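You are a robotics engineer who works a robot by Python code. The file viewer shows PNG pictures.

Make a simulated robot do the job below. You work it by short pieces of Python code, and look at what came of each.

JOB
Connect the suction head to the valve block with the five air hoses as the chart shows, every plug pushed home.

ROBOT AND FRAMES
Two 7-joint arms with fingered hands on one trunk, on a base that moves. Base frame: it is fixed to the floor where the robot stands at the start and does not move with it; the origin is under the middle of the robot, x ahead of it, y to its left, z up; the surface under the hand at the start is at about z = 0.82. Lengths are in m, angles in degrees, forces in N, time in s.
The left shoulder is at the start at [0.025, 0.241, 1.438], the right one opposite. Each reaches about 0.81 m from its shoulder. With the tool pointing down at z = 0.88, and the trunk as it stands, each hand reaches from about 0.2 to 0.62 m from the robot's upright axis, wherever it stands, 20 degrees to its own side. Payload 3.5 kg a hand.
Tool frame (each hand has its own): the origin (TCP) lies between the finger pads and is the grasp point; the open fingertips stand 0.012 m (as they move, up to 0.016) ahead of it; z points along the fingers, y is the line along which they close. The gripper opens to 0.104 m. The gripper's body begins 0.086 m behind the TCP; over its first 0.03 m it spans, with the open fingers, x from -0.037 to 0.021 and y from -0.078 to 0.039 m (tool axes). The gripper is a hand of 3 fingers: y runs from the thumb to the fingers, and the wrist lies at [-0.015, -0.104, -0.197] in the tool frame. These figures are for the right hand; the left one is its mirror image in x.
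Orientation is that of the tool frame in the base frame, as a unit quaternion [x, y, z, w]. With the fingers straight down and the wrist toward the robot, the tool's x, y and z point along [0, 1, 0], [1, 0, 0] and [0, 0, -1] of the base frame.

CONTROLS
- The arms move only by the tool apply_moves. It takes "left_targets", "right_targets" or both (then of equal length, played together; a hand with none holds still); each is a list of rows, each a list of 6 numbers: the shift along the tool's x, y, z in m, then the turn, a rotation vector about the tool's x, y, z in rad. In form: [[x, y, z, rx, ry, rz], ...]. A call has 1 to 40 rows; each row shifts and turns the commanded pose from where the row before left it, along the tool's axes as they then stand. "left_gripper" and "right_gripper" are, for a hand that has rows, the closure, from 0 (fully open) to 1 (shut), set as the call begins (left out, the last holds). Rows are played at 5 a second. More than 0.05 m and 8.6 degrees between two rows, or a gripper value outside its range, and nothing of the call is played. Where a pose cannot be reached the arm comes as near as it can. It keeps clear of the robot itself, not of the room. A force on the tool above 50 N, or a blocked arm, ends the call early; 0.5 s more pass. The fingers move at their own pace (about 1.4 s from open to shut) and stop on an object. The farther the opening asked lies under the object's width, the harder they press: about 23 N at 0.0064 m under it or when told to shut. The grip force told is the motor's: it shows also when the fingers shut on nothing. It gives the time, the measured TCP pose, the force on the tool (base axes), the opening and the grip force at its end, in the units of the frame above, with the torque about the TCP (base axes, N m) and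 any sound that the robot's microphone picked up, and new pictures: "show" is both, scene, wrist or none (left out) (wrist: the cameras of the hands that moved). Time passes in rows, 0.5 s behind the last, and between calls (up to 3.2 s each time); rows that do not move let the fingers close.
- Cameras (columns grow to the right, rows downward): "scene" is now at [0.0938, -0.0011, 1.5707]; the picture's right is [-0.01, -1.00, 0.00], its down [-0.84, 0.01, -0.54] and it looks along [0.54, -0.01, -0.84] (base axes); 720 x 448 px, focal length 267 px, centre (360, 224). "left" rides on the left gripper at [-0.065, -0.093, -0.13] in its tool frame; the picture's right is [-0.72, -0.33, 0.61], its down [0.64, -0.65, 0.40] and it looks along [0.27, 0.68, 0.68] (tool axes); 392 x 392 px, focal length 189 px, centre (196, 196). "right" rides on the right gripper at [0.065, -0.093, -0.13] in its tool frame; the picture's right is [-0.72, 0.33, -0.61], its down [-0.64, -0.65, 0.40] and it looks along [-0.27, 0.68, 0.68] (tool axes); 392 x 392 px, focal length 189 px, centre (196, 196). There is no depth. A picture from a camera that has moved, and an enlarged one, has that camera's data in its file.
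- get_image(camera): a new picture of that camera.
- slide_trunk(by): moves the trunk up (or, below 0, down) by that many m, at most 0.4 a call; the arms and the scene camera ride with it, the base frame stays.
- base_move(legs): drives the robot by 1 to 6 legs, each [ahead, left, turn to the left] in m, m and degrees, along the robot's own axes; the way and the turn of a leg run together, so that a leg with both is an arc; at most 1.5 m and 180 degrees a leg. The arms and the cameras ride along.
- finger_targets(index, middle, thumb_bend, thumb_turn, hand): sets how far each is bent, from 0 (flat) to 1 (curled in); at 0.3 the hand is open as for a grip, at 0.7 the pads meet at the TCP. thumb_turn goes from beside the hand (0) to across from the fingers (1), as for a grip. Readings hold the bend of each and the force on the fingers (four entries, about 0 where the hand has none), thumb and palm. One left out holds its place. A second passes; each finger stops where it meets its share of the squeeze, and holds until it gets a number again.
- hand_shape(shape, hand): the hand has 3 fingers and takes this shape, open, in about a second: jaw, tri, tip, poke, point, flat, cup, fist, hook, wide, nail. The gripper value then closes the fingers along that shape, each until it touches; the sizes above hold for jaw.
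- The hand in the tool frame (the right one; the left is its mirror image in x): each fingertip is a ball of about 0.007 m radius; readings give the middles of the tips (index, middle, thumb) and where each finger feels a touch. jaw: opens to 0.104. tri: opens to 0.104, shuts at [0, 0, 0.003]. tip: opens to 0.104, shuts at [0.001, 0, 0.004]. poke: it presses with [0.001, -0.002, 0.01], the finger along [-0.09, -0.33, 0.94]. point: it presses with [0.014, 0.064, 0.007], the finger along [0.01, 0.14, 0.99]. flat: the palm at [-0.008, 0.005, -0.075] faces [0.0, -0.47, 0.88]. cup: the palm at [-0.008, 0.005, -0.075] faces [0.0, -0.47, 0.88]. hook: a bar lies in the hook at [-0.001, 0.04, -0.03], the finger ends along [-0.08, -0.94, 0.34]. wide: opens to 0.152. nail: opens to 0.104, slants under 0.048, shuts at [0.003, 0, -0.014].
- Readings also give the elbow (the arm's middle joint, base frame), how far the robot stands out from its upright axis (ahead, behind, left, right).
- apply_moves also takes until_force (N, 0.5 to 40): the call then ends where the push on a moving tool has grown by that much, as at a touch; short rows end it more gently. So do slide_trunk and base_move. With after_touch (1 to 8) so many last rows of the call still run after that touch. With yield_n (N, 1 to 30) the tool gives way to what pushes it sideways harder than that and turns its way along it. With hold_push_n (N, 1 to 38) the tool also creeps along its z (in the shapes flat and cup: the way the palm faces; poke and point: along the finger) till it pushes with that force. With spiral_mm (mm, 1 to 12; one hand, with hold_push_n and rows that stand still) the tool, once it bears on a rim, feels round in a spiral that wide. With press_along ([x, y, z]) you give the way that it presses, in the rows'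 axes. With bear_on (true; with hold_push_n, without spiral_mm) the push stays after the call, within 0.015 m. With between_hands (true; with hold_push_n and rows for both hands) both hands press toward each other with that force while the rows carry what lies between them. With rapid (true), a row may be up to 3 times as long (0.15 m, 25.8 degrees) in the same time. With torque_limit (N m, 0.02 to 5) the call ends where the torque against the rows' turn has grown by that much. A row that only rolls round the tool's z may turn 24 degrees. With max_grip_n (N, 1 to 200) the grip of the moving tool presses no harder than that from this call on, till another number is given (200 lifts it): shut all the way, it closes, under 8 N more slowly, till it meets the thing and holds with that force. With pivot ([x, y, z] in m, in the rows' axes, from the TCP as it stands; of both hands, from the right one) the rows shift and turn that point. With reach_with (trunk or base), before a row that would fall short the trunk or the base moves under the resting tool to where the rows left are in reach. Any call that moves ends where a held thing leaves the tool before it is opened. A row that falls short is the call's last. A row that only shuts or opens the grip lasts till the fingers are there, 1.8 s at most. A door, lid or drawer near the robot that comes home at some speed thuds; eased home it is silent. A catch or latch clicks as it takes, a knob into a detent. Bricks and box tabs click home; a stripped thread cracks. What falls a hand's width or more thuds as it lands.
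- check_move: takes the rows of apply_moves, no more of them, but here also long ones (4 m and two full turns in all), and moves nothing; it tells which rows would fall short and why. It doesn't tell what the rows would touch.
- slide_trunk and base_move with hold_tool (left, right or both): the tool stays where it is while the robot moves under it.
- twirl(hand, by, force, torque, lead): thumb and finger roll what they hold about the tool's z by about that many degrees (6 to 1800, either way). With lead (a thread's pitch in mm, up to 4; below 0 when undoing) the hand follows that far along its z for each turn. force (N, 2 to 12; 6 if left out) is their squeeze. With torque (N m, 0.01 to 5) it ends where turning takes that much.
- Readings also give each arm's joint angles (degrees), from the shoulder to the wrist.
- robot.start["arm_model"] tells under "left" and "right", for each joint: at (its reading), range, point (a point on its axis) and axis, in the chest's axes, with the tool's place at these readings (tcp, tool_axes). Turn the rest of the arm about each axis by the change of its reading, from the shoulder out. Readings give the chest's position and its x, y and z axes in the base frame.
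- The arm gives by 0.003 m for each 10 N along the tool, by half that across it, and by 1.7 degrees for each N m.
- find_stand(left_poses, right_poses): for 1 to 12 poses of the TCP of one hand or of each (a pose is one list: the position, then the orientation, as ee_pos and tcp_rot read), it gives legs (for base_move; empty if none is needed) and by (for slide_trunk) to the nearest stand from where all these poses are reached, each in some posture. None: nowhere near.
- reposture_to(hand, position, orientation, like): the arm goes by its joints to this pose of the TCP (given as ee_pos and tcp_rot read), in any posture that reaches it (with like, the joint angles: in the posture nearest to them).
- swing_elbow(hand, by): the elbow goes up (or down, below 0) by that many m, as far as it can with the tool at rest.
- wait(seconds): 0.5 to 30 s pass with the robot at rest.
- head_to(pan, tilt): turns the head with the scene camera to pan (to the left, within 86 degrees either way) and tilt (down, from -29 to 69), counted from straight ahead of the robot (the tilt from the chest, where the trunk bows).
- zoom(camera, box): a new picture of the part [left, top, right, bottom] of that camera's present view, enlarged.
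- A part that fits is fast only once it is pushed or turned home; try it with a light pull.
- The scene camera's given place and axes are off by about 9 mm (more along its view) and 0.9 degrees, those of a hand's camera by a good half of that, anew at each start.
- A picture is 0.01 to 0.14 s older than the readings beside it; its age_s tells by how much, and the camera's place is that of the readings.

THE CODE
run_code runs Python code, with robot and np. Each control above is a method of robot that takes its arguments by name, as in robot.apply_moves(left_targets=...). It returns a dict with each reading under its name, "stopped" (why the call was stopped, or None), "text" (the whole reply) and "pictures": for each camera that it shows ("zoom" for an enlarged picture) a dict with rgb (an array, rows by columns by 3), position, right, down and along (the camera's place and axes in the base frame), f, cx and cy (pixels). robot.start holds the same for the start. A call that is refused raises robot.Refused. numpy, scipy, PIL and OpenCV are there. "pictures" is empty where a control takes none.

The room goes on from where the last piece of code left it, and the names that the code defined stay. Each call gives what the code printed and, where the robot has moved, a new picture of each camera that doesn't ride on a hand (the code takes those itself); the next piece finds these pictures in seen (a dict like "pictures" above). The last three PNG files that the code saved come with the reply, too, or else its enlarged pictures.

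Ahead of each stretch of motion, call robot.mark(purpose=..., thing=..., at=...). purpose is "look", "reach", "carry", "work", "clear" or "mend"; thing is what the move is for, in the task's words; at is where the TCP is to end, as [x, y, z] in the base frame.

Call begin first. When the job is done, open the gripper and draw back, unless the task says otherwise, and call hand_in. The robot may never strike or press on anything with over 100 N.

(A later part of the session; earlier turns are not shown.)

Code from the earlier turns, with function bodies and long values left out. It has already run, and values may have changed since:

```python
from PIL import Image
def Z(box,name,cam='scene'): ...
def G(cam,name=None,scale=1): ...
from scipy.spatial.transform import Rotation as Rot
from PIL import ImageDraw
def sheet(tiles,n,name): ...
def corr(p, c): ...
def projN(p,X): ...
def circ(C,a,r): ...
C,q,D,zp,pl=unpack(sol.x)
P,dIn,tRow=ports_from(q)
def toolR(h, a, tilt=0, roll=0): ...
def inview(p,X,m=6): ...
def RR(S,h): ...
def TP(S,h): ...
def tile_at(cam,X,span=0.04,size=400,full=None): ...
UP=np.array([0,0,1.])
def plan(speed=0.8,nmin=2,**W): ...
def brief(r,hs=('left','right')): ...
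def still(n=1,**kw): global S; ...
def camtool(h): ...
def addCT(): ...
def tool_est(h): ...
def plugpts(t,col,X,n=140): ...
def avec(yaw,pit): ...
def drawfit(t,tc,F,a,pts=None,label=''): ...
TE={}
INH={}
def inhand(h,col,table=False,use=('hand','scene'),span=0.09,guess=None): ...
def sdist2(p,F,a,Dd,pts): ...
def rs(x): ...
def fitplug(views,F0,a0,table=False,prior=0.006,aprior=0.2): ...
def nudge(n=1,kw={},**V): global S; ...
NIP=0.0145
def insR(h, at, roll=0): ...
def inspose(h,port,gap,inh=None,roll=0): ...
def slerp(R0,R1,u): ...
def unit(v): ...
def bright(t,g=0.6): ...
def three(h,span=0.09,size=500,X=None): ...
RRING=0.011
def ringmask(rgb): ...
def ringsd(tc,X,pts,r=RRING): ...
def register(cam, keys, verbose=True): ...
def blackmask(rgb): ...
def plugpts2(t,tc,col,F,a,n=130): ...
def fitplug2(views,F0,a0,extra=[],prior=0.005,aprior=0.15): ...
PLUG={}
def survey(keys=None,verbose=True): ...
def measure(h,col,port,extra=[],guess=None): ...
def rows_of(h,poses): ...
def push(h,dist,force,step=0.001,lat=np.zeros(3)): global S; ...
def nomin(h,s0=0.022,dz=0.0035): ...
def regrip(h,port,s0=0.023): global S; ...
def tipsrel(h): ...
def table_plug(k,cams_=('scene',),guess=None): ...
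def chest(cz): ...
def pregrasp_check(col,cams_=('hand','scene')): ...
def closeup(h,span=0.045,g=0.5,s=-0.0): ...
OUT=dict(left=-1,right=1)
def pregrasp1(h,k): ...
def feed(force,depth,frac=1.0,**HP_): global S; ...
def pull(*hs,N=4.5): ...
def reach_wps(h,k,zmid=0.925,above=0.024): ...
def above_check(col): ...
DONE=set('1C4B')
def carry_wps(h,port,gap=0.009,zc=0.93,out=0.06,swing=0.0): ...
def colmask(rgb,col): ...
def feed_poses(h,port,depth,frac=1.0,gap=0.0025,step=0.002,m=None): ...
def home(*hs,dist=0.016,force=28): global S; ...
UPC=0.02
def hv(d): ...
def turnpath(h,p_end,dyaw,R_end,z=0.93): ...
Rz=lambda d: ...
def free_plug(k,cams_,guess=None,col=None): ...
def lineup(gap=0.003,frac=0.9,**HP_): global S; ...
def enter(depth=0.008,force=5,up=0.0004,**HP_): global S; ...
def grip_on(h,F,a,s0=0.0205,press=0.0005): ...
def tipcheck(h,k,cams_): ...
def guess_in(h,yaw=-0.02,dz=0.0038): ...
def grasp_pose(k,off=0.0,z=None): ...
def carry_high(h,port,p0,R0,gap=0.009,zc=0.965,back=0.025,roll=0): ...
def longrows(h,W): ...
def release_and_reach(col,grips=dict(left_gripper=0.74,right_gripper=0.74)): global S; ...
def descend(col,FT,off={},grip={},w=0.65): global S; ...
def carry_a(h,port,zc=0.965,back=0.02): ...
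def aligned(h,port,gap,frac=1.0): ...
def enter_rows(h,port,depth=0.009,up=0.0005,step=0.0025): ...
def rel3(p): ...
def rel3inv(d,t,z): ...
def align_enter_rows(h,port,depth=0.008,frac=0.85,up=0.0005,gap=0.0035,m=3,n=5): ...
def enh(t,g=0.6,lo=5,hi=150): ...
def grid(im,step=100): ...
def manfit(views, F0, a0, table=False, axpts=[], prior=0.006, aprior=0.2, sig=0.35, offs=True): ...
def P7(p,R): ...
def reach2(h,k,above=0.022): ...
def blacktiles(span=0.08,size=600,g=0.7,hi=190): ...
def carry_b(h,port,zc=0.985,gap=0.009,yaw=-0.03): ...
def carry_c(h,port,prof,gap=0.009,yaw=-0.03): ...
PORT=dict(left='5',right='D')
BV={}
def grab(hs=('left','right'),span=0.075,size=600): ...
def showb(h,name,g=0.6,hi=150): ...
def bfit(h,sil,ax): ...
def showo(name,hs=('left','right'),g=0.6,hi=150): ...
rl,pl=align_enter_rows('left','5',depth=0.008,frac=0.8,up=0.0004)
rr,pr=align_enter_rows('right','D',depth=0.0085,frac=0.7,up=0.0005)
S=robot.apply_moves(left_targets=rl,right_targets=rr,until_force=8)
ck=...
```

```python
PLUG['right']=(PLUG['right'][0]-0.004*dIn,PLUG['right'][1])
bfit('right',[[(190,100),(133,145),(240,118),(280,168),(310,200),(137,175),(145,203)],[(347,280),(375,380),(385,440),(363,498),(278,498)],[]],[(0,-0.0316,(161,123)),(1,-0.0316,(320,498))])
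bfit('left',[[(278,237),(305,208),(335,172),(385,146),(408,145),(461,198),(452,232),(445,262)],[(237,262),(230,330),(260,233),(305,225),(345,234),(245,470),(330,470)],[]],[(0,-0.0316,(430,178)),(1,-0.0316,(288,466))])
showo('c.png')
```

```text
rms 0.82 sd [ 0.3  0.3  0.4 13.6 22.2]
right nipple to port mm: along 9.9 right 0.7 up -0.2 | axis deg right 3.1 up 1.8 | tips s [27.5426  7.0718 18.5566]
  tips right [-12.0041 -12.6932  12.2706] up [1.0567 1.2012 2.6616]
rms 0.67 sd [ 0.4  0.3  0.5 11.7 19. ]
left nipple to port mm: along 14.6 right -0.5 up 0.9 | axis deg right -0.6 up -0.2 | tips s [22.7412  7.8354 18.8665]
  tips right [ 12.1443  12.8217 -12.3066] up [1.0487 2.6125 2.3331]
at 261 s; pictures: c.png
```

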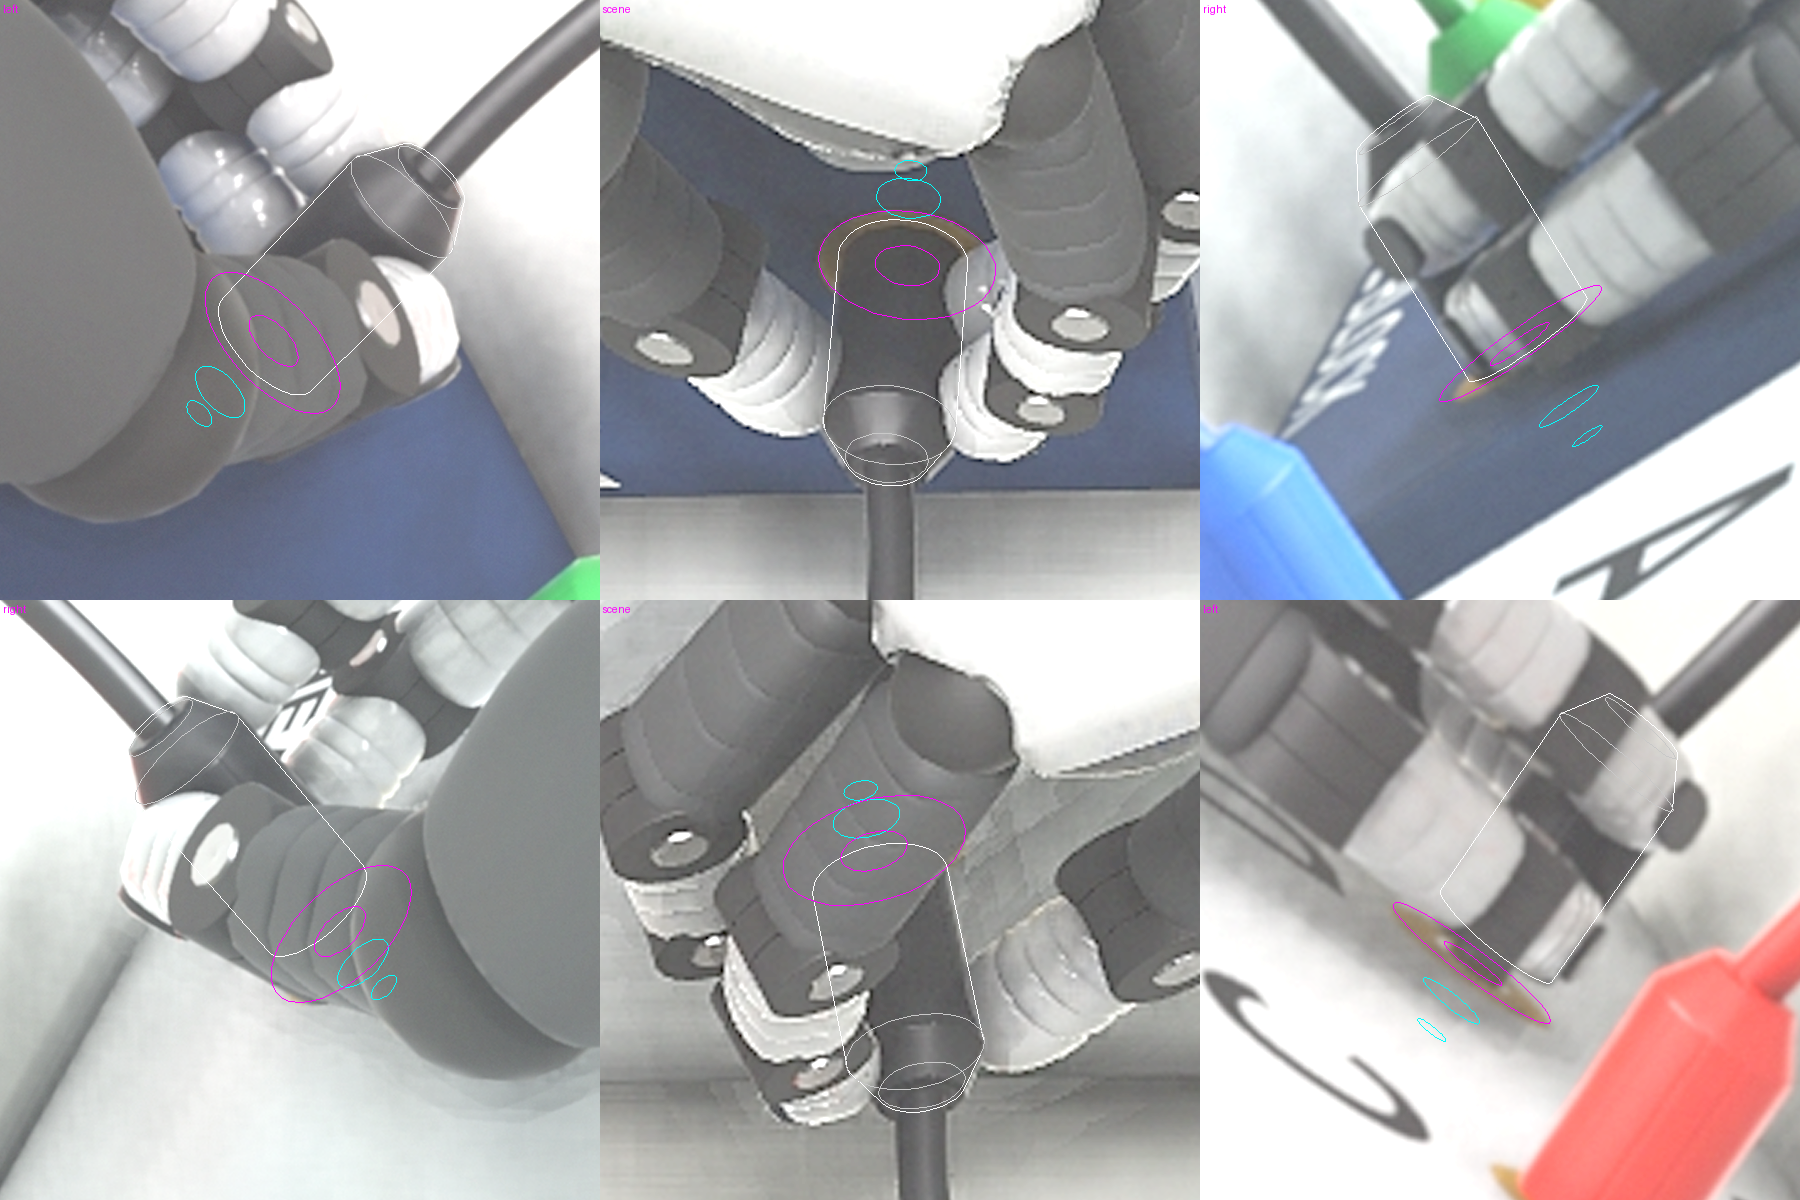

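```python
V={}
f=np.array(S['left_wrist_force']); ov=-f@dIn/1650; V['left']=-(ov+4.5/1650)*dIn-ov*(0.13*OUT['left']*tRow+UPC*UP)
ov=0.0105; V['right']=-ov*dIn-ov*(0.13*OUT['right']*tRow+UPC*UP)
print(V)
robot.mark(purpose='work',thing='light pull on black plug in port 5',at=list(map(float,TP(S,'left')-0.003*dIn)))
nudge(4,**V)
for h in V: f=np.array(S[h+'_wrist_force']); print(h,'force along %.1f right %.1f up %.1f'%(f@dIn,f@tRow,f[2]),S[h+'_fingertips'])
keep=dict(PLUG); grab(); PLUG.update(keep); showo('c.png')
```

```text
{'left': array([-0.0115, -0.0028, -0.0002]), 'right': array([-0.0106, -0.0001, -0.0002])}
t 261.8 stopped: None
  left pos [0.6816, 0.0903, 0.8754] F [-0.3, -0.9, -0.1] w 0.011 grip 23.6 ff [15.2, 8.0, 0.0, 0.0, 21.7, 0.0] q [48.6, 13.3, -34.3, 52.6, 67.5, -73.6, -82.9]
  right pos [0.7371, -0.3215, 0.874] F [0.1, -2.0, 2.1] w 0.0113 grip 23.2 ff [14.6, 7.3, 0.1, 0.0, 23.9, 0.1] q [56.7, 25.2, -35.2, 31.6, 80.7, -82.0, -109.1]
  NOTE ["left joints allow a turn about the tool's z of: [20.0, -100.0]", "right joints allow a turn about the tool's z of: [220.0, 0.0]"]
left force along -0.4 right 0.9 up -0.1 [[-0.0054, 0.0132, 0.0038], [0.0096, 0.0132, 0.0041], [0.0003, -0.012, 0.0024]]
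right force along -0.2 right 2.0 up 2.1 [[0.0071, 0.0143, 0.0044], [-0.0112, 0.0126, 0.0044], [0.005, -0.0114, 0.0017]]
reg scene [] [0. 0. 0. 0. 0. 0.] 0.0
reg left ['D'] [ 0.0907 -0.169  -0.0509  0.4264  0.1742  0.1982] -0.02
reg right [] [0. 0. 0. 0. 0. 0.] 0.0
at 262 s; pictures: scene, c.png
```

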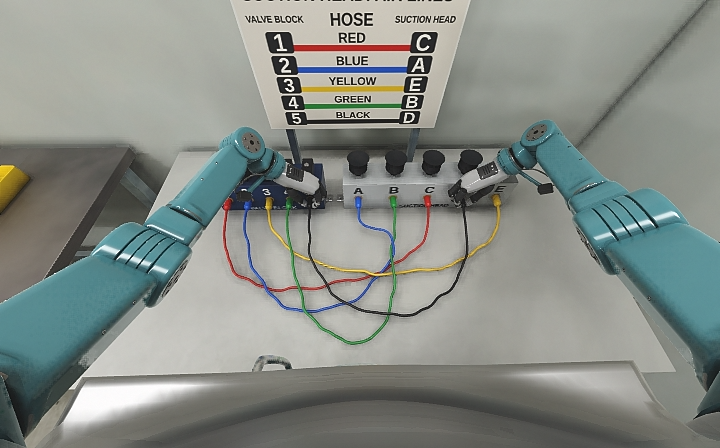

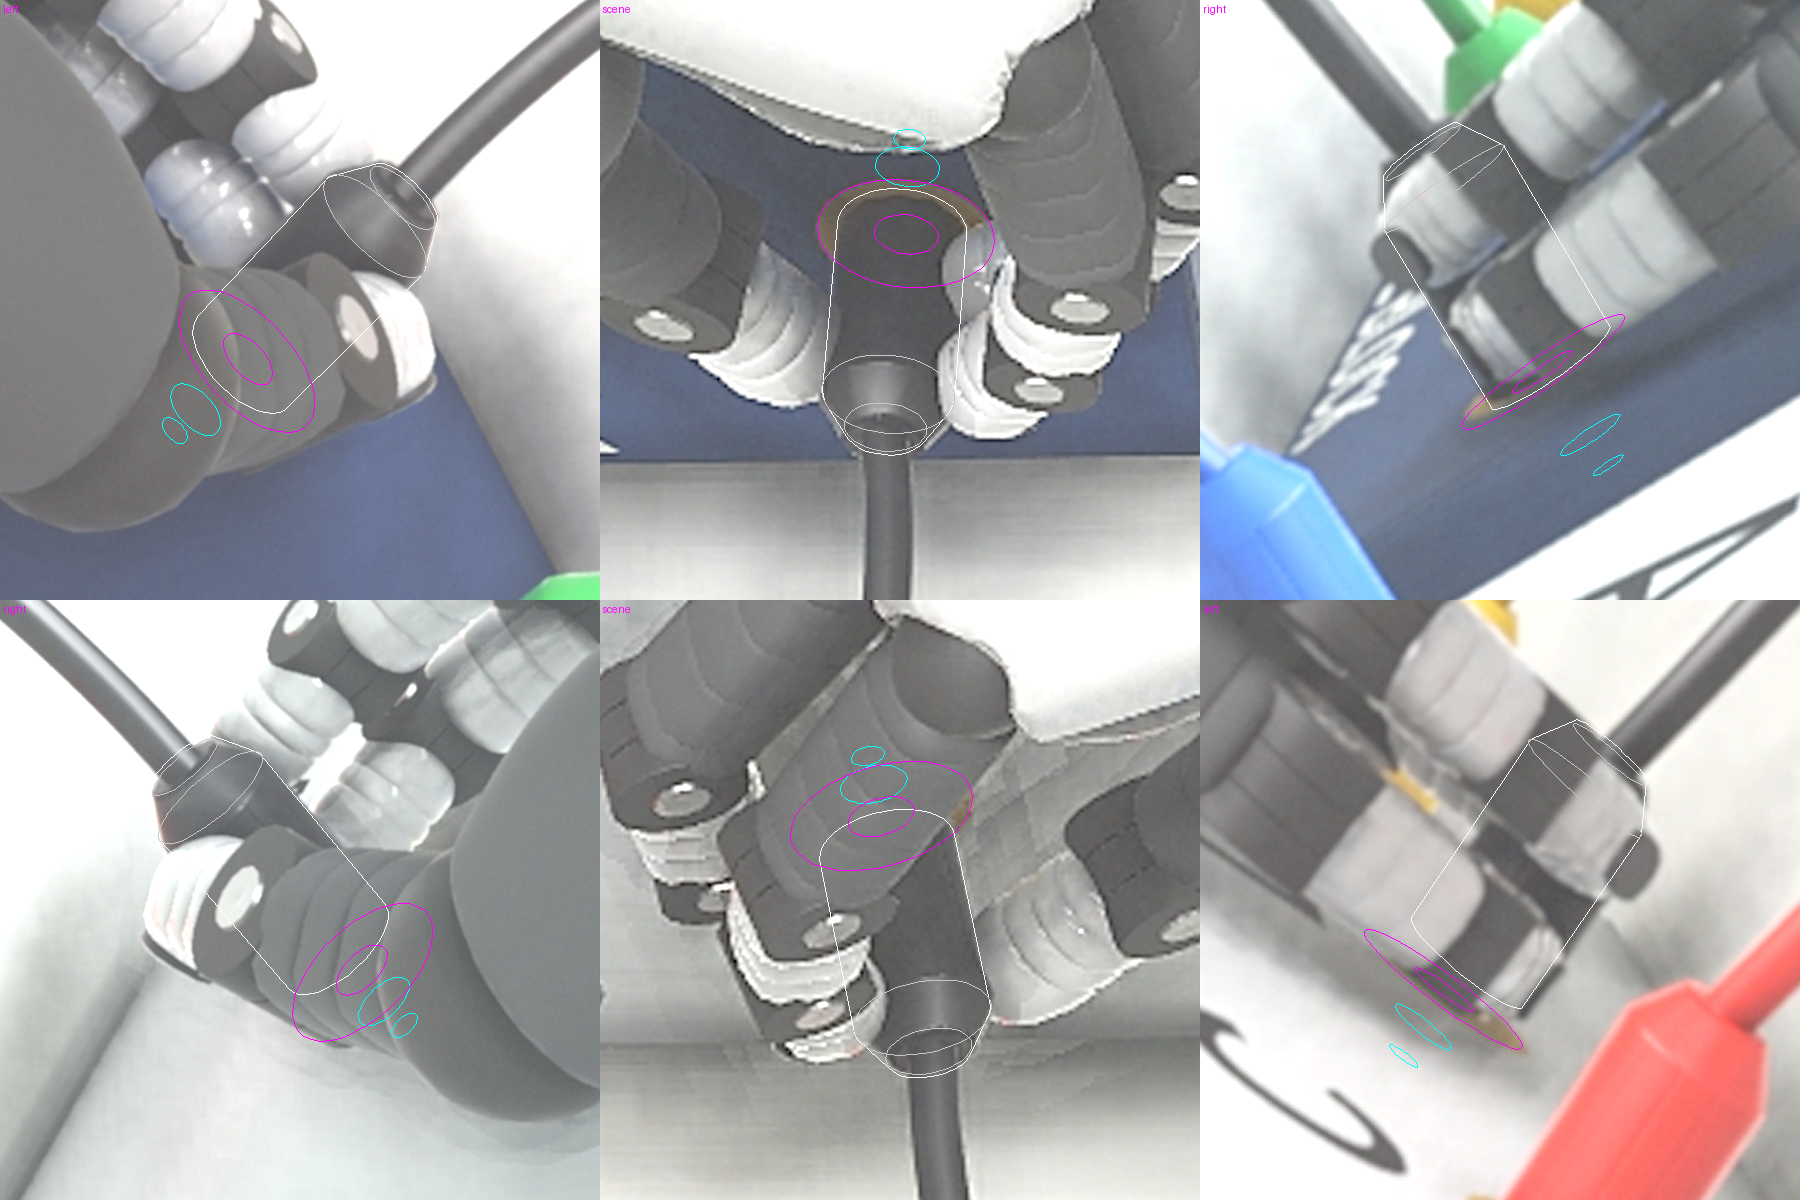

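```python
h='right'; TILT=9
Fk,ak=PLUG[h]; Ft,at=nomin(h,0.0222); Rg=toolR(h,dIn,TILT)
pg=P['D']+(0.0102-NIP)*dIn-Rg@Ft+(TP(S,h)-TE[h][0]); p0,R0=TP(S,h),RR(S,h)
print((pg-p0)@np.c_[dIn,tRow,UP]*1000,np.degrees(Rot.from_matrix(Rg@R0.T).as_rotvec()))
rr=rows_of(h,[(p0,R0),(p0+(pg-p0)*0.35,slerp(R0,Rg,0.35)),(p0+(pg-p0)*0.75,slerp(R0,Rg,0.75)),(pg,Rg)])
vl=RR(S,'left').T@(-0.0042*dIn)/4
robot.mark(purpose='mend',thing='black hose plug at the catch of port D',at=list(map(float,pg)))
S=robot.apply_moves(left_targets=[list(map(float,np.r_[vl,0,0,0]))]*4,right_targets=rr,right_gripper=0.75); brief(S)
print('left pull',np.array(S['left_wrist_force'])@dIn,'right to go',(pg-TP(S,h))@np.c_[dIn,tRow,UP]*1000)
keep=dict(PLUG); grab(); PLUG.update(keep); showo('c.png')
```

```text
[-6.3751 -0.5476 -0.5956] [ 0.7639 -2.7051 -5.366 ]
t 263.0 stopped: None
  left pos [0.6786, 0.0923, 0.8748] F [6.5, 0.6, -2.1] w 0.0107 grip 23.6 ff [13.5, 8.8, 0.2, 0.0, 21.0, 0.0] q [47.8, 13.9, -34.3, 54.4, 67.2, -73.6, -82.0]
  right pos [0.7299, -0.321, 0.8734] F [-0.3, -0.2, 0.2] w 0.0266 grip 0.0 ff [0.1, 0.1, 0.0, 0.1, 0.0, 0.0] q [47.7, 30.6, -32.4, 48.6, 81.5, -77.0, -98.8]
  NOTE ["left joints allow a turn about the tool's z of: [20.0, -100.0]", "right joints allow a turn about the tool's z of: [230.0, -20.0]"]
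left pull 6.521098020591706 right to go [0.6894 0.9296 0.0044]
reg scene [] [0. 0. 0. 0. 0. 0.] 0.0
reg left ['D'] [-0.499   0.2521 -0.0407 -0.4519 -1.0563 -0.6712] -0.09
reg right [] [0. 0. 0. 0. 0. 0.] 0.0
at 263 s; pictures: scene, c.png
```

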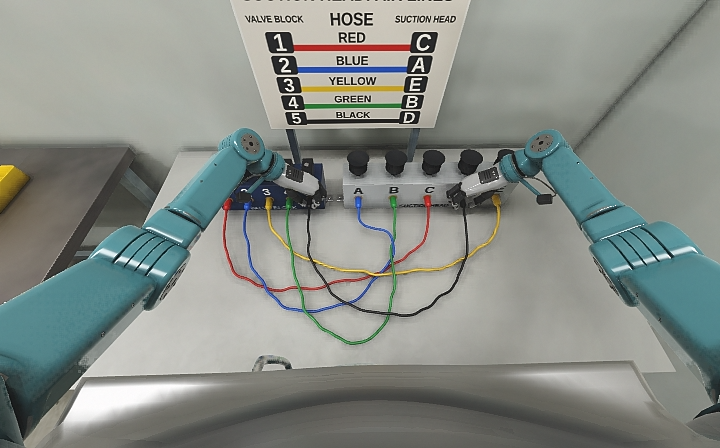

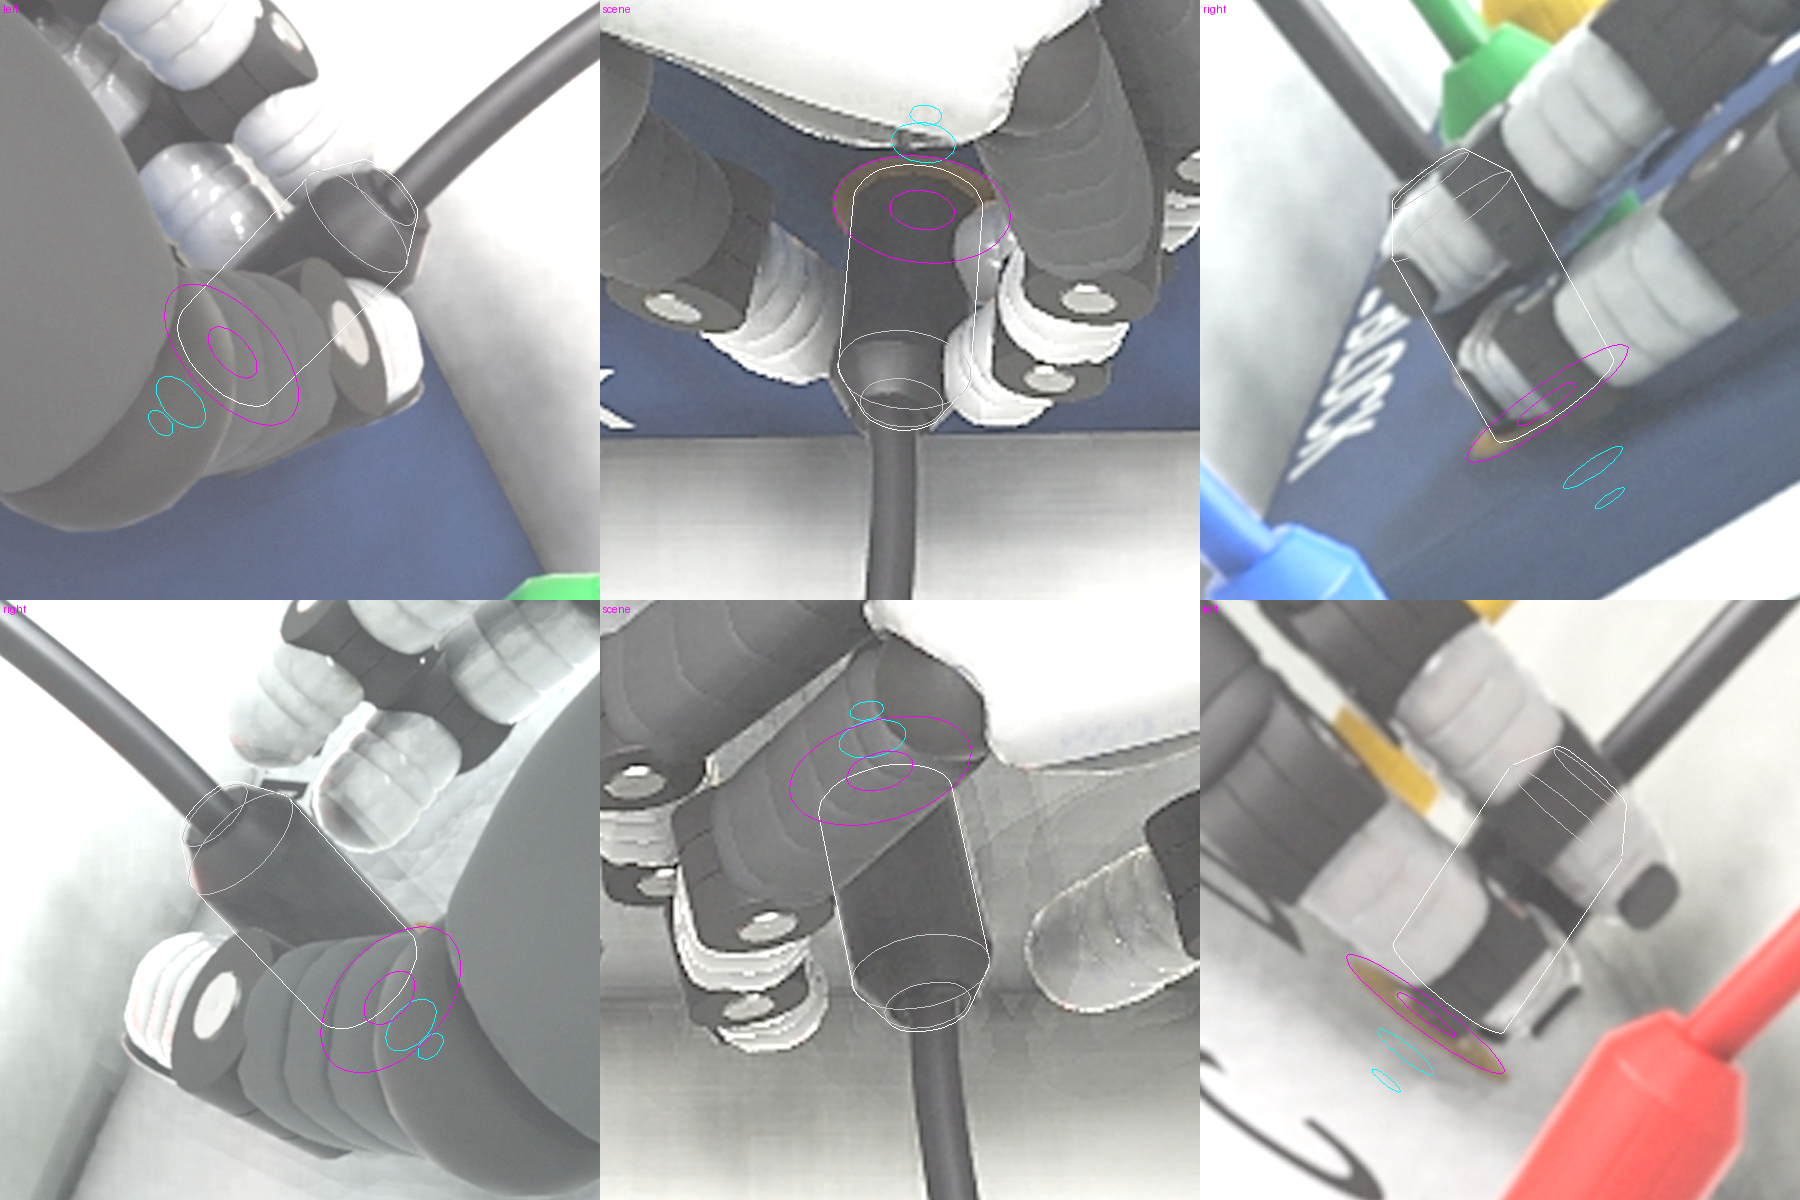

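```python
DONE.add('5')
for d in(0.022,0.027): print(robot.check_move(right_targets=rows_of('right',[(TP(S,'right')+d*dIn+(d*0.13*OUT['right'])*tRow,RR(S,'right'))]))['text'][:200])
tp,R=TE['right']; Fk,ak=PLUG['right']; rel=tp+np.array(S['right_fingertips'])@R.T-Fk; print('tips s',-rel@ak*1000); tipsrel('right')
```

```text
every row is in reach
right fingertips at the last pose, as now bent (base frame): [[0.744, -0.302, 0.868], [0.761, -0.299, 0.87], [0.754, -0.342, 0.869]]
every row is in reach
right fingertips at the last pose, as now bent (base frame): [[0.749, -0.302, 0.868], [0.766, -0.299, 0.87], [0.759, -0.342, 0.869]]
tips s [28.8514 11.7559 21.845 ]
  tips right [-18.8978 -20.4595  20.8426] up [-0.8104  0.6468  0.2878]
at 263 s; pictures: scene
```

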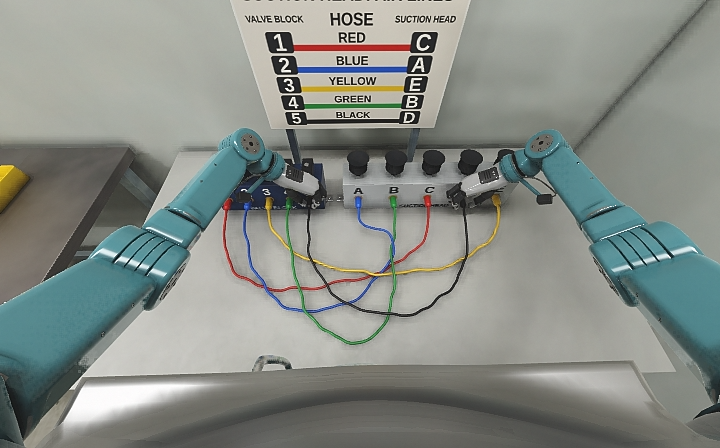

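```python
robot.mark(purpose='work',thing='black hose plug pushed home in port D',at=list(map(float,TP(S,'right')+0.008*dIn)))
still(1,left_gripper=0.74,right_gripper=1.0,max_grip_n=200)
print(S['right_fingertips'],S.get('right_touch'))
assert 0.007<S['right_width']<0.016
home('right',dist=0.020,force=34)
print(S['right_fingertips'],S.get('right_touch'))
INH['right']=nomin('right',0.020)
keep=dict(PLUG); grab(); PLUG.update(keep); PLUG['right']=(P['D']-0.0003*dIn,dIn.copy()); showo('c.png')
```

```text
t 265.4 stopped: None
  left pos [0.6784, 0.0926, 0.8748] F [-0.3, 0.8, -0.5] w 0.0267 grip 0.1 ff [0.0, 0.0, 0.0, 0.0, 0.0, 0.0] q [48.0, 13.8, -34.3, 53.9, 67.3, -73.5, -82.2]
  right pos [0.7292, -0.3202, 0.8725] F [-3.2, 1.4, -0.1] w 0.0108 grip 23.1 ff [12.6, 8.0, 0.0, 0.0, 18.5, 0.0] q [47.7, 30.6, -32.4, 48.5, 81.5, -77.1, -98.9]
  NOTE ["left joints allow a turn about the tool's z of: [20.0, -110.0]", "right joints allow a turn about the tool's z of: [230.0, -20.0]"]
[[0.005, 0.0095, 0.0038], [-0.0116, 0.0123, 0.0042], [-0.0007, -0.0141, 0.0027]] [[0.0036, 0.0071, 0.0037], [-0.012, 0.0074, 0.0054], [0.0006, -0.0092, 0.0025]]
t 267.6 stopped: None
  right pos [0.7356, -0.3214, 0.8728] F [-34.1, 2.6, 4.9] w 0.0094 grip 22.7 ff [25.2, 12.0, 0.1, 0.1, 20.9, 0.1] q [53.0, 27.0, -33.2, 37.5, 81.0, -78.8, -104.0]
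  NOTE ["right joints allow a turn about the tool's z of: [210.0, -10.0]", 'heard: snap']
  right moved 6.2 force along -33.4 right -7.2 up 4.9 [0.03, 0.15, 0.3]
[[0.0062, 0.0105, 0.0039], [-0.0103, 0.0123, 0.0046], [0.0026, -0.0132, 0.0022]] [[0.0059, 0.008, 0.0043], [-0.01, 0.0077, 0.0053], [0.0028, -0.0084, 0.0033]]
reg scene ['5'] [-0.0068 -0.1537 -0.026   0.52   -0.0498  0.071 ] -0.06
reg left [] [0. 0. 0. 0. 0. 0.] 0.0
reg right [] [0. 0. 0. 0. 0. 0.] 0.0
at 268 s; pictures: scene, c.png
```

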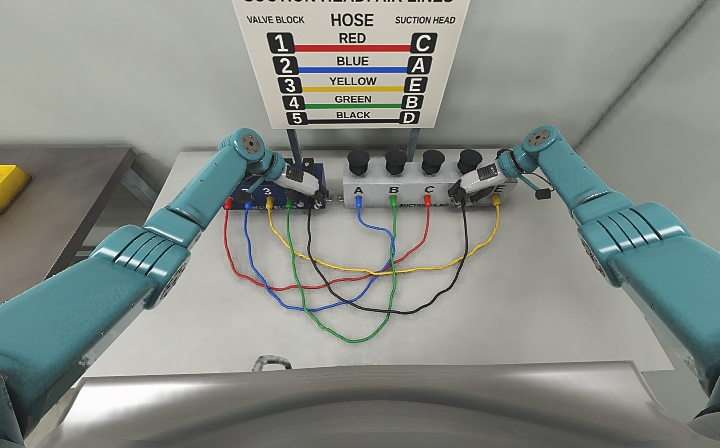

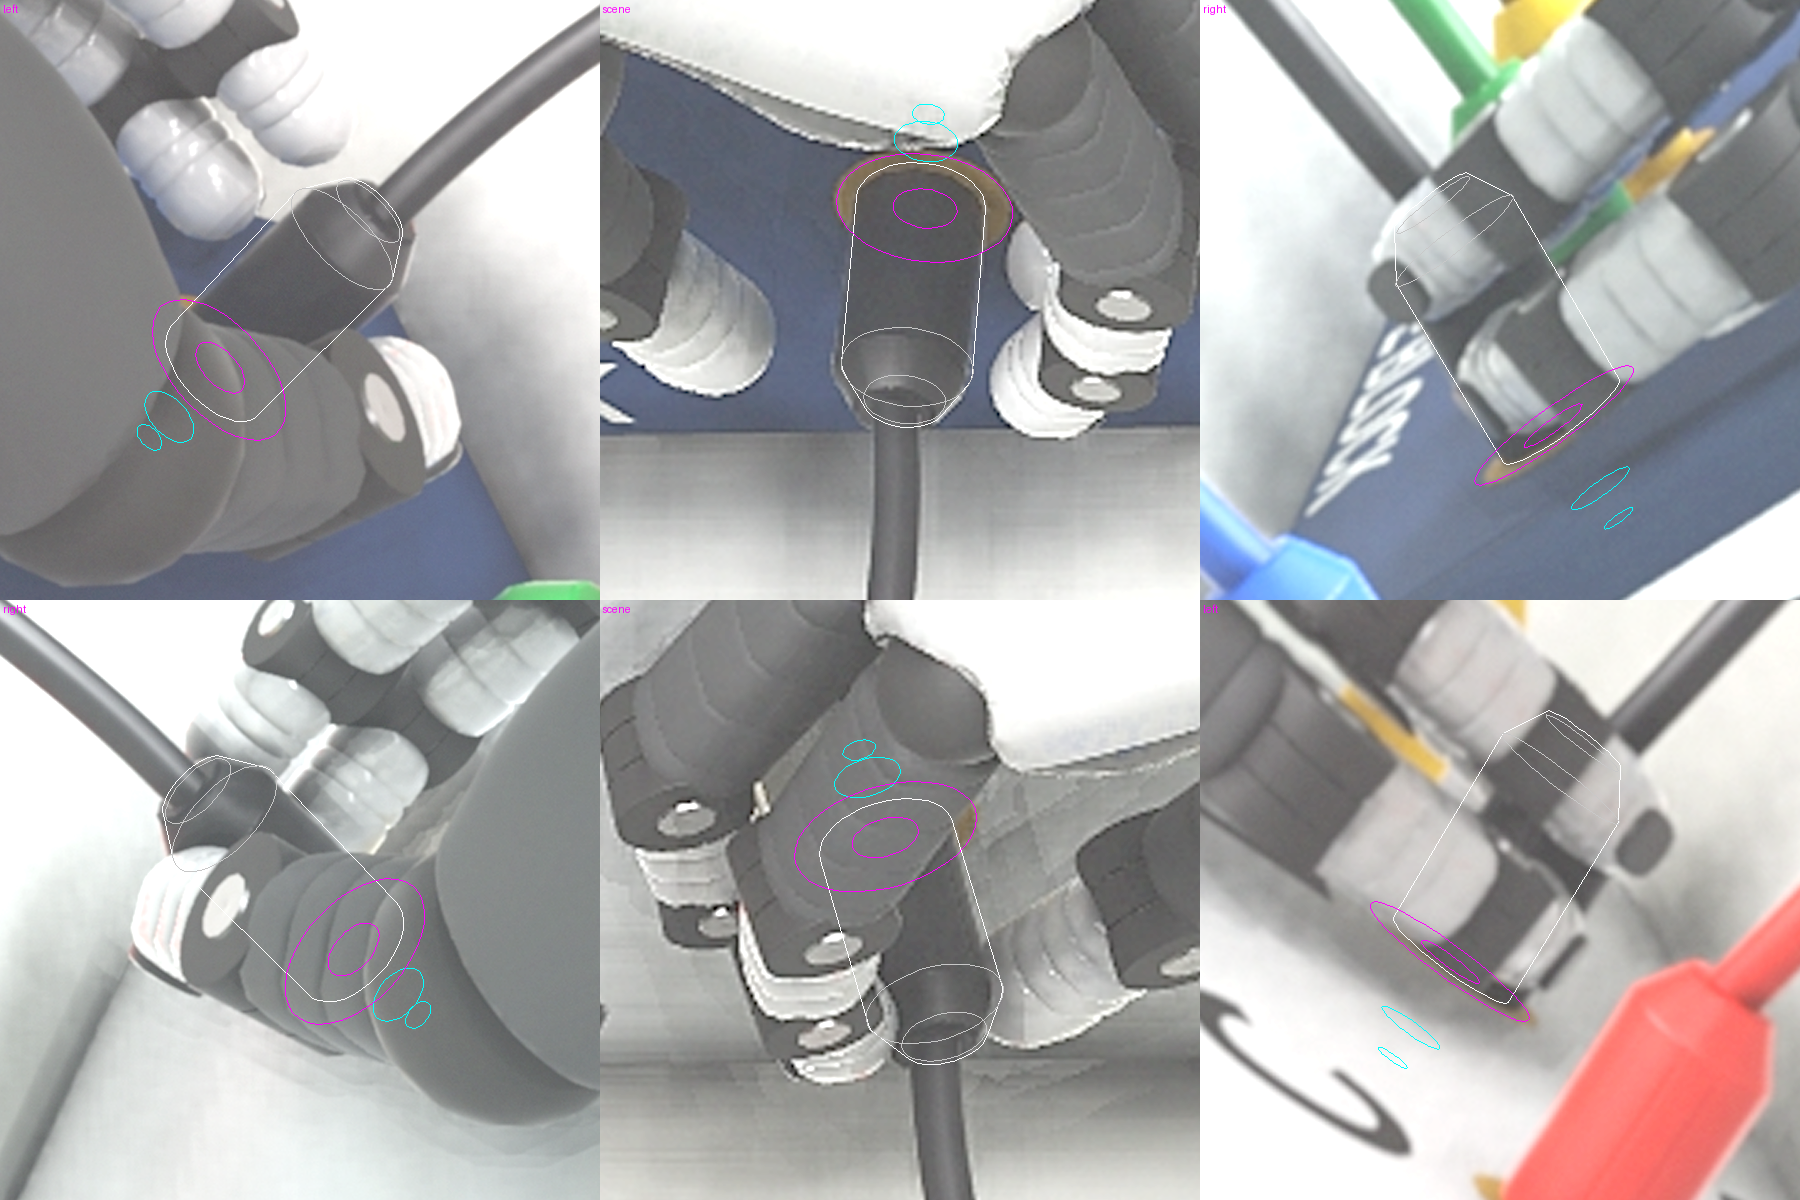

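```python
robot.mark(purpose='work',thing='light pull on black plug in port D',at=list(map(float,TP(S,'right')-0.004*dIn)))
ov=0.0195; nudge(5,right=-ov*dIn-ov*(0.13*OUT['right']*tRow+UPC*UP))
f=np.array(S['right_wrist_force']); print('force along %.1f right %.1f up %.1f'%(f@dIn,f@tRow,f[2]))
keep=dict(PLUG); grab(('right',)); PLUG.update(keep); showo('c.png',('right',))
```

```text
t 269.1 stopped: None
  right pos [0.7332, -0.3213, 0.873] F [3.0, 0.3, 1.3] w 0.0091 grip 23.0 ff [13.4, 9.9, 0.1, 0.0, 22.6, 0.0] q [48.0, 30.3, -32.1, 48.0, 81.1, -77.1, -99.3]
  NOTE ["right joints allow a turn about the tool's z of: [230.0, -20.0]"]
force along 3.0 right 0.1 up 1.3
reg scene ['5'] [-0.023  -0.1649 -0.0279  0.5583 -0.1034  0.0817] -0.05
reg left [] [0. 0. 0. 0. 0. 0.] 0.0
reg right [] [0. 0. 0. 0. 0. 0.] 0.0
at 269 s; pictures: scene, c.png
```

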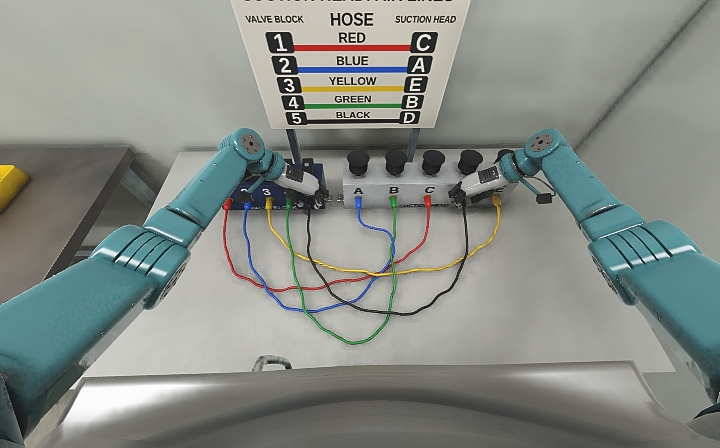

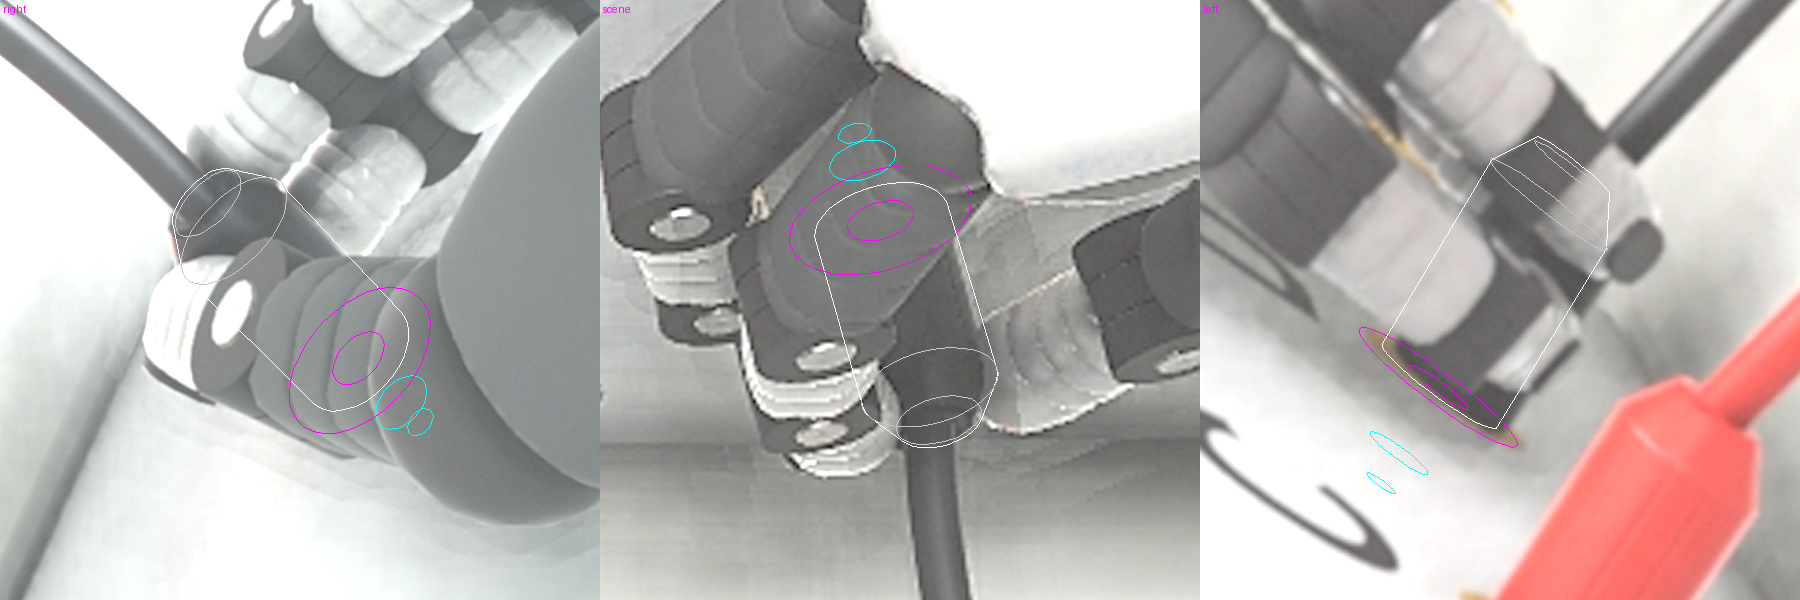

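```python
nudge(2,right=-0.0026*dIn)
f=np.array(S['right_wrist_force']); print('force along %.1f right %.1f up %.1f'%(f@dIn,f@tRow,f[2]))
keep=dict(PLUG); grab(('right',)); PLUG.update(keep); showo('c.png',('right',))
W={}
for h,s in(('left',-1),('right',1)):
    p0,R0=TP(S,h),RR(S,h); Rn=toolR(h,hv(8-s*35),5)
    W[h]=[(p0+0.028*UP-0.008*dIn,R0),(p0-0.06*dIn+0.085*UP+s*0.03*tRow,slerp(R0,Rn,0.3)),(p0-0.14*dIn+0.14*UP+s*(0.18 if h=='left' else 0.13)*tRow,Rn)]
    print(W[h][-1][0])
rows,poses=plan(0.8,**W); print(len(rows['left_targets']),robot.check_move(**rows)['text'])
```

```text
t 269.7 stopped: None
  right pos [0.7309, -0.3202, 0.8738] F [7.3, 1.3, 0.3] w 0.0088 grip 22.6 ff [11.8, 9.7, 0.1, 0.0, 21.9, 0.0] q [47.4, 30.6, -31.9, 49.1, 81.2, -76.8, -98.8]
  NOTE ["right joints allow a turn about the tool's z of: [230.0, -20.0]"]
force along 7.4 right -0.3 up 0.3
reg scene ['5'] [ 0.0088 -0.1454 -0.0215  0.4993  0.0079  0.0762] -0.05
reg left [] [0. 0. 0. 0. 0. 0.] 0.0
reg right [] [0. 0. 0. 0. 0. 0.] 0.0
[0.5168 0.2511 1.0148]
[ 0.6099 -0.4681  1.0138]
10 every row is in reach
left fingertips at the last pose, as now bent (base frame): [[0.524, 0.233, 1.011], [0.537, 0.244, 1.012], [0.5, 0.268, 1.012]]
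right fingertips at the last pose, as now bent (base frame): [[0.607, -0.458, 1.008], [0.623, -0.464, 1.008], [0.603, -0.481, 1.01]]
at 270 s; pictures: scene, c.png
```

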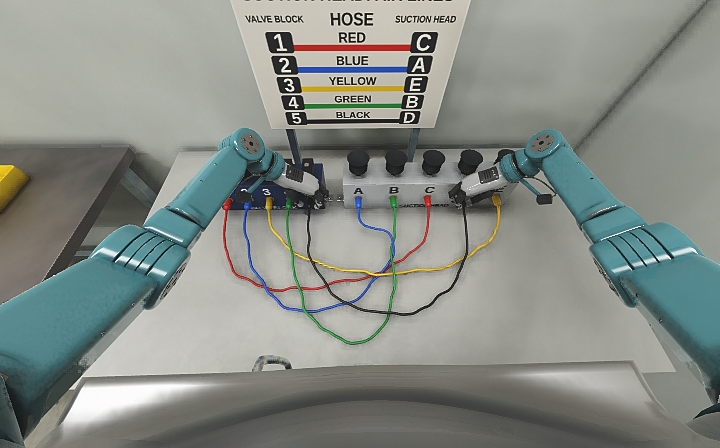

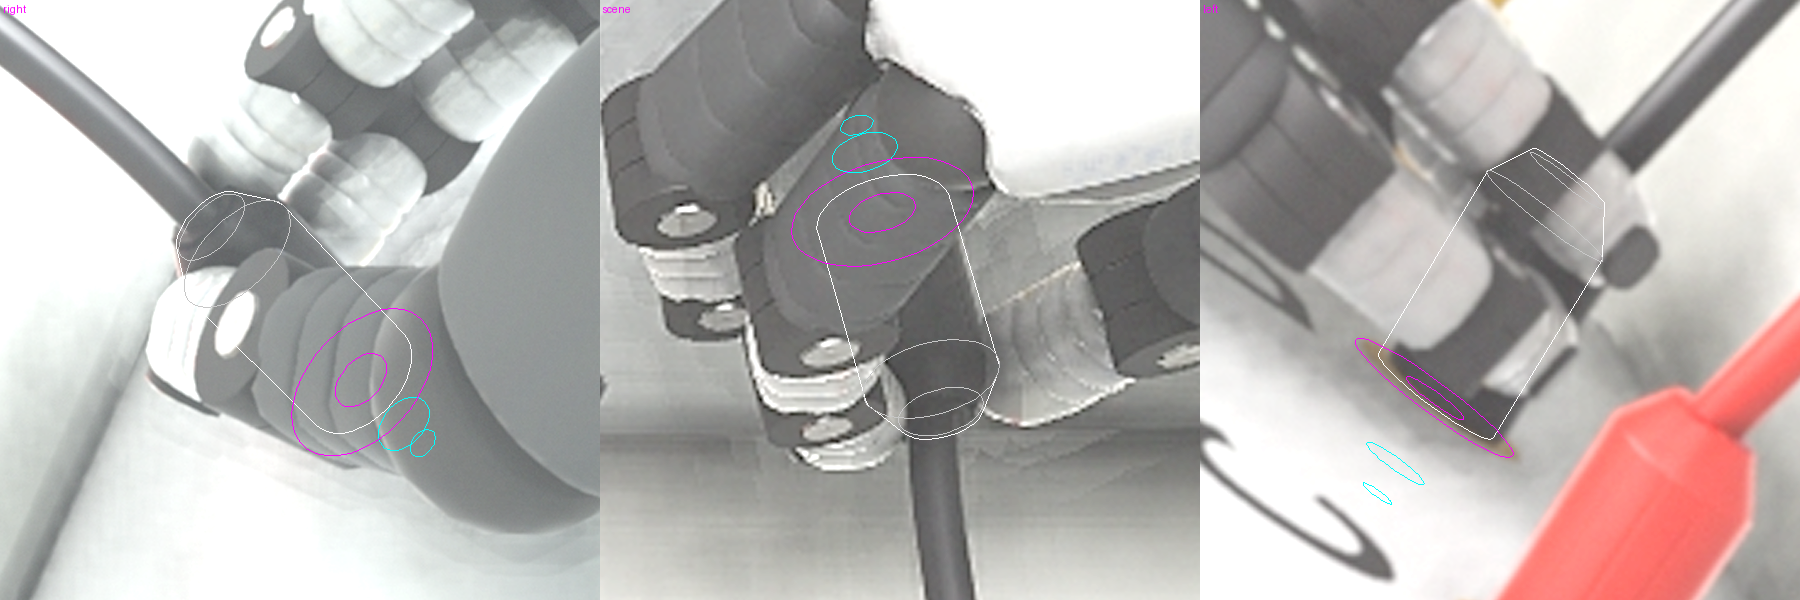

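```python
DONE.add('D')
robot.mark(purpose='clear',thing='black hose plugs in their ports',at=list(map(float,W['right'][-1][0])))
still(1,right_gripper=0.72)
assert S['right_width']>0.022
rows,poses=plan(0.6,**W); k=4; print(len(rows['left_targets']),poses['left'][0][k],poses['right'][0][k])
S=robot.apply_moves(**{h:r[:k] for h,r in rows.items()}); brief(S)
if S['stopped'] is None:
    S=robot.apply_moves(**{h:r[k:] for h,r in rows.items()},left_gripper=0.0,right_gripper=0.0); brief(S)
Z([190,130,530,350],'z.png')
for h in('left','right'): TE[h]=tool_est(h)
tl=[]
for cam in('scene','left','right'):
    full=G(cam)
    for k_ in '12345ABCDE':
        if inview(corr(full,C[cam]),P[k_],6) is None: tl.append(Image.new('RGB',(200,200))); continue
        t=tile_at(cam,P[k_]-0.012*dIn,0.06,200,full); im=Image.fromarray(bright(t,0.7)['rgb']); ImageDraw.Draw(im).text((3,3),cam+' '+k_,fill='magenta'); tl.append(im)
sheet(tl,10,'c.png')
```

```text
t 271.8 stopped: None
  right pos [0.7312, -0.3203, 0.8739] F [0.5, 0.2, 0.5] w 0.0315 grip 0.2 ff [0.0, 0.1, 0.1, 0.0, 0.0, 0.1] q [47.7, 30.4, -31.9, 48.5, 81.1, -76.9, -99.1]
  NOTE ["right joints allow a turn about the tool's z of: [230.0, -20.0]"]
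13 [0.6356 0.1032 0.9452] [ 0.6982 -0.3367  0.9364]
t 273.2 stopped: None
  left pos [0.6337, 0.1032, 0.9451] F [-0.6, -0.3, -0.1] w 0.0267 grip 0.0 ff [0.0, 0.0, 0.1, 0.0, 0.1, 0.0] q [40.1, 24.2, -30.9, 85.2, 65.4, -80.5, -58.2]
  right pos [0.6953, -0.3385, 0.9345] F [0.1, 0.0, -0.2] w 0.0315 grip 0.1 ff [0.0, 0.0, 0.0, 0.1, 0.1, 0.0] q [38.3, 42.1, -26.9, 76.3, 83.0, -78.8, -78.6]
  NOTE ["left joints allow a turn about the tool's z of: [130.0, -120.0]", "right joints allow a turn about the tool's z of: [290.0, -110.0]"]
t 275.6 stopped: None
  left pos [0.5135, 0.2511, 1.0147] F [-0.5, 0.9, 0.4] w 0.0966 grip 0.1 ff [0.0, 0.0, 0.0, 0.1, 0.0, 0.0] q [11.1, 50.5, -0.5, 118.7, 72.1, -79.9, -30.6]
  right pos [0.607, -0.4692, 1.0132] F [0.3, 0.7, 0.4] w 0.1038 grip 0.0 ff [0.0, 0.0, 0.0, 0.0, 0.1, 0.0] q [-6.2, 71.8, 9.1, 103.3, 97.1, -64.6, -51.9]
  NOTE ["left joints allow a turn about the tool's z of: [180.0, -130.0]", "right joints allow a turn about the tool's z of: [120.0, -150.0]"]
at 297 s; pictures: scene, z.png, c.png
```

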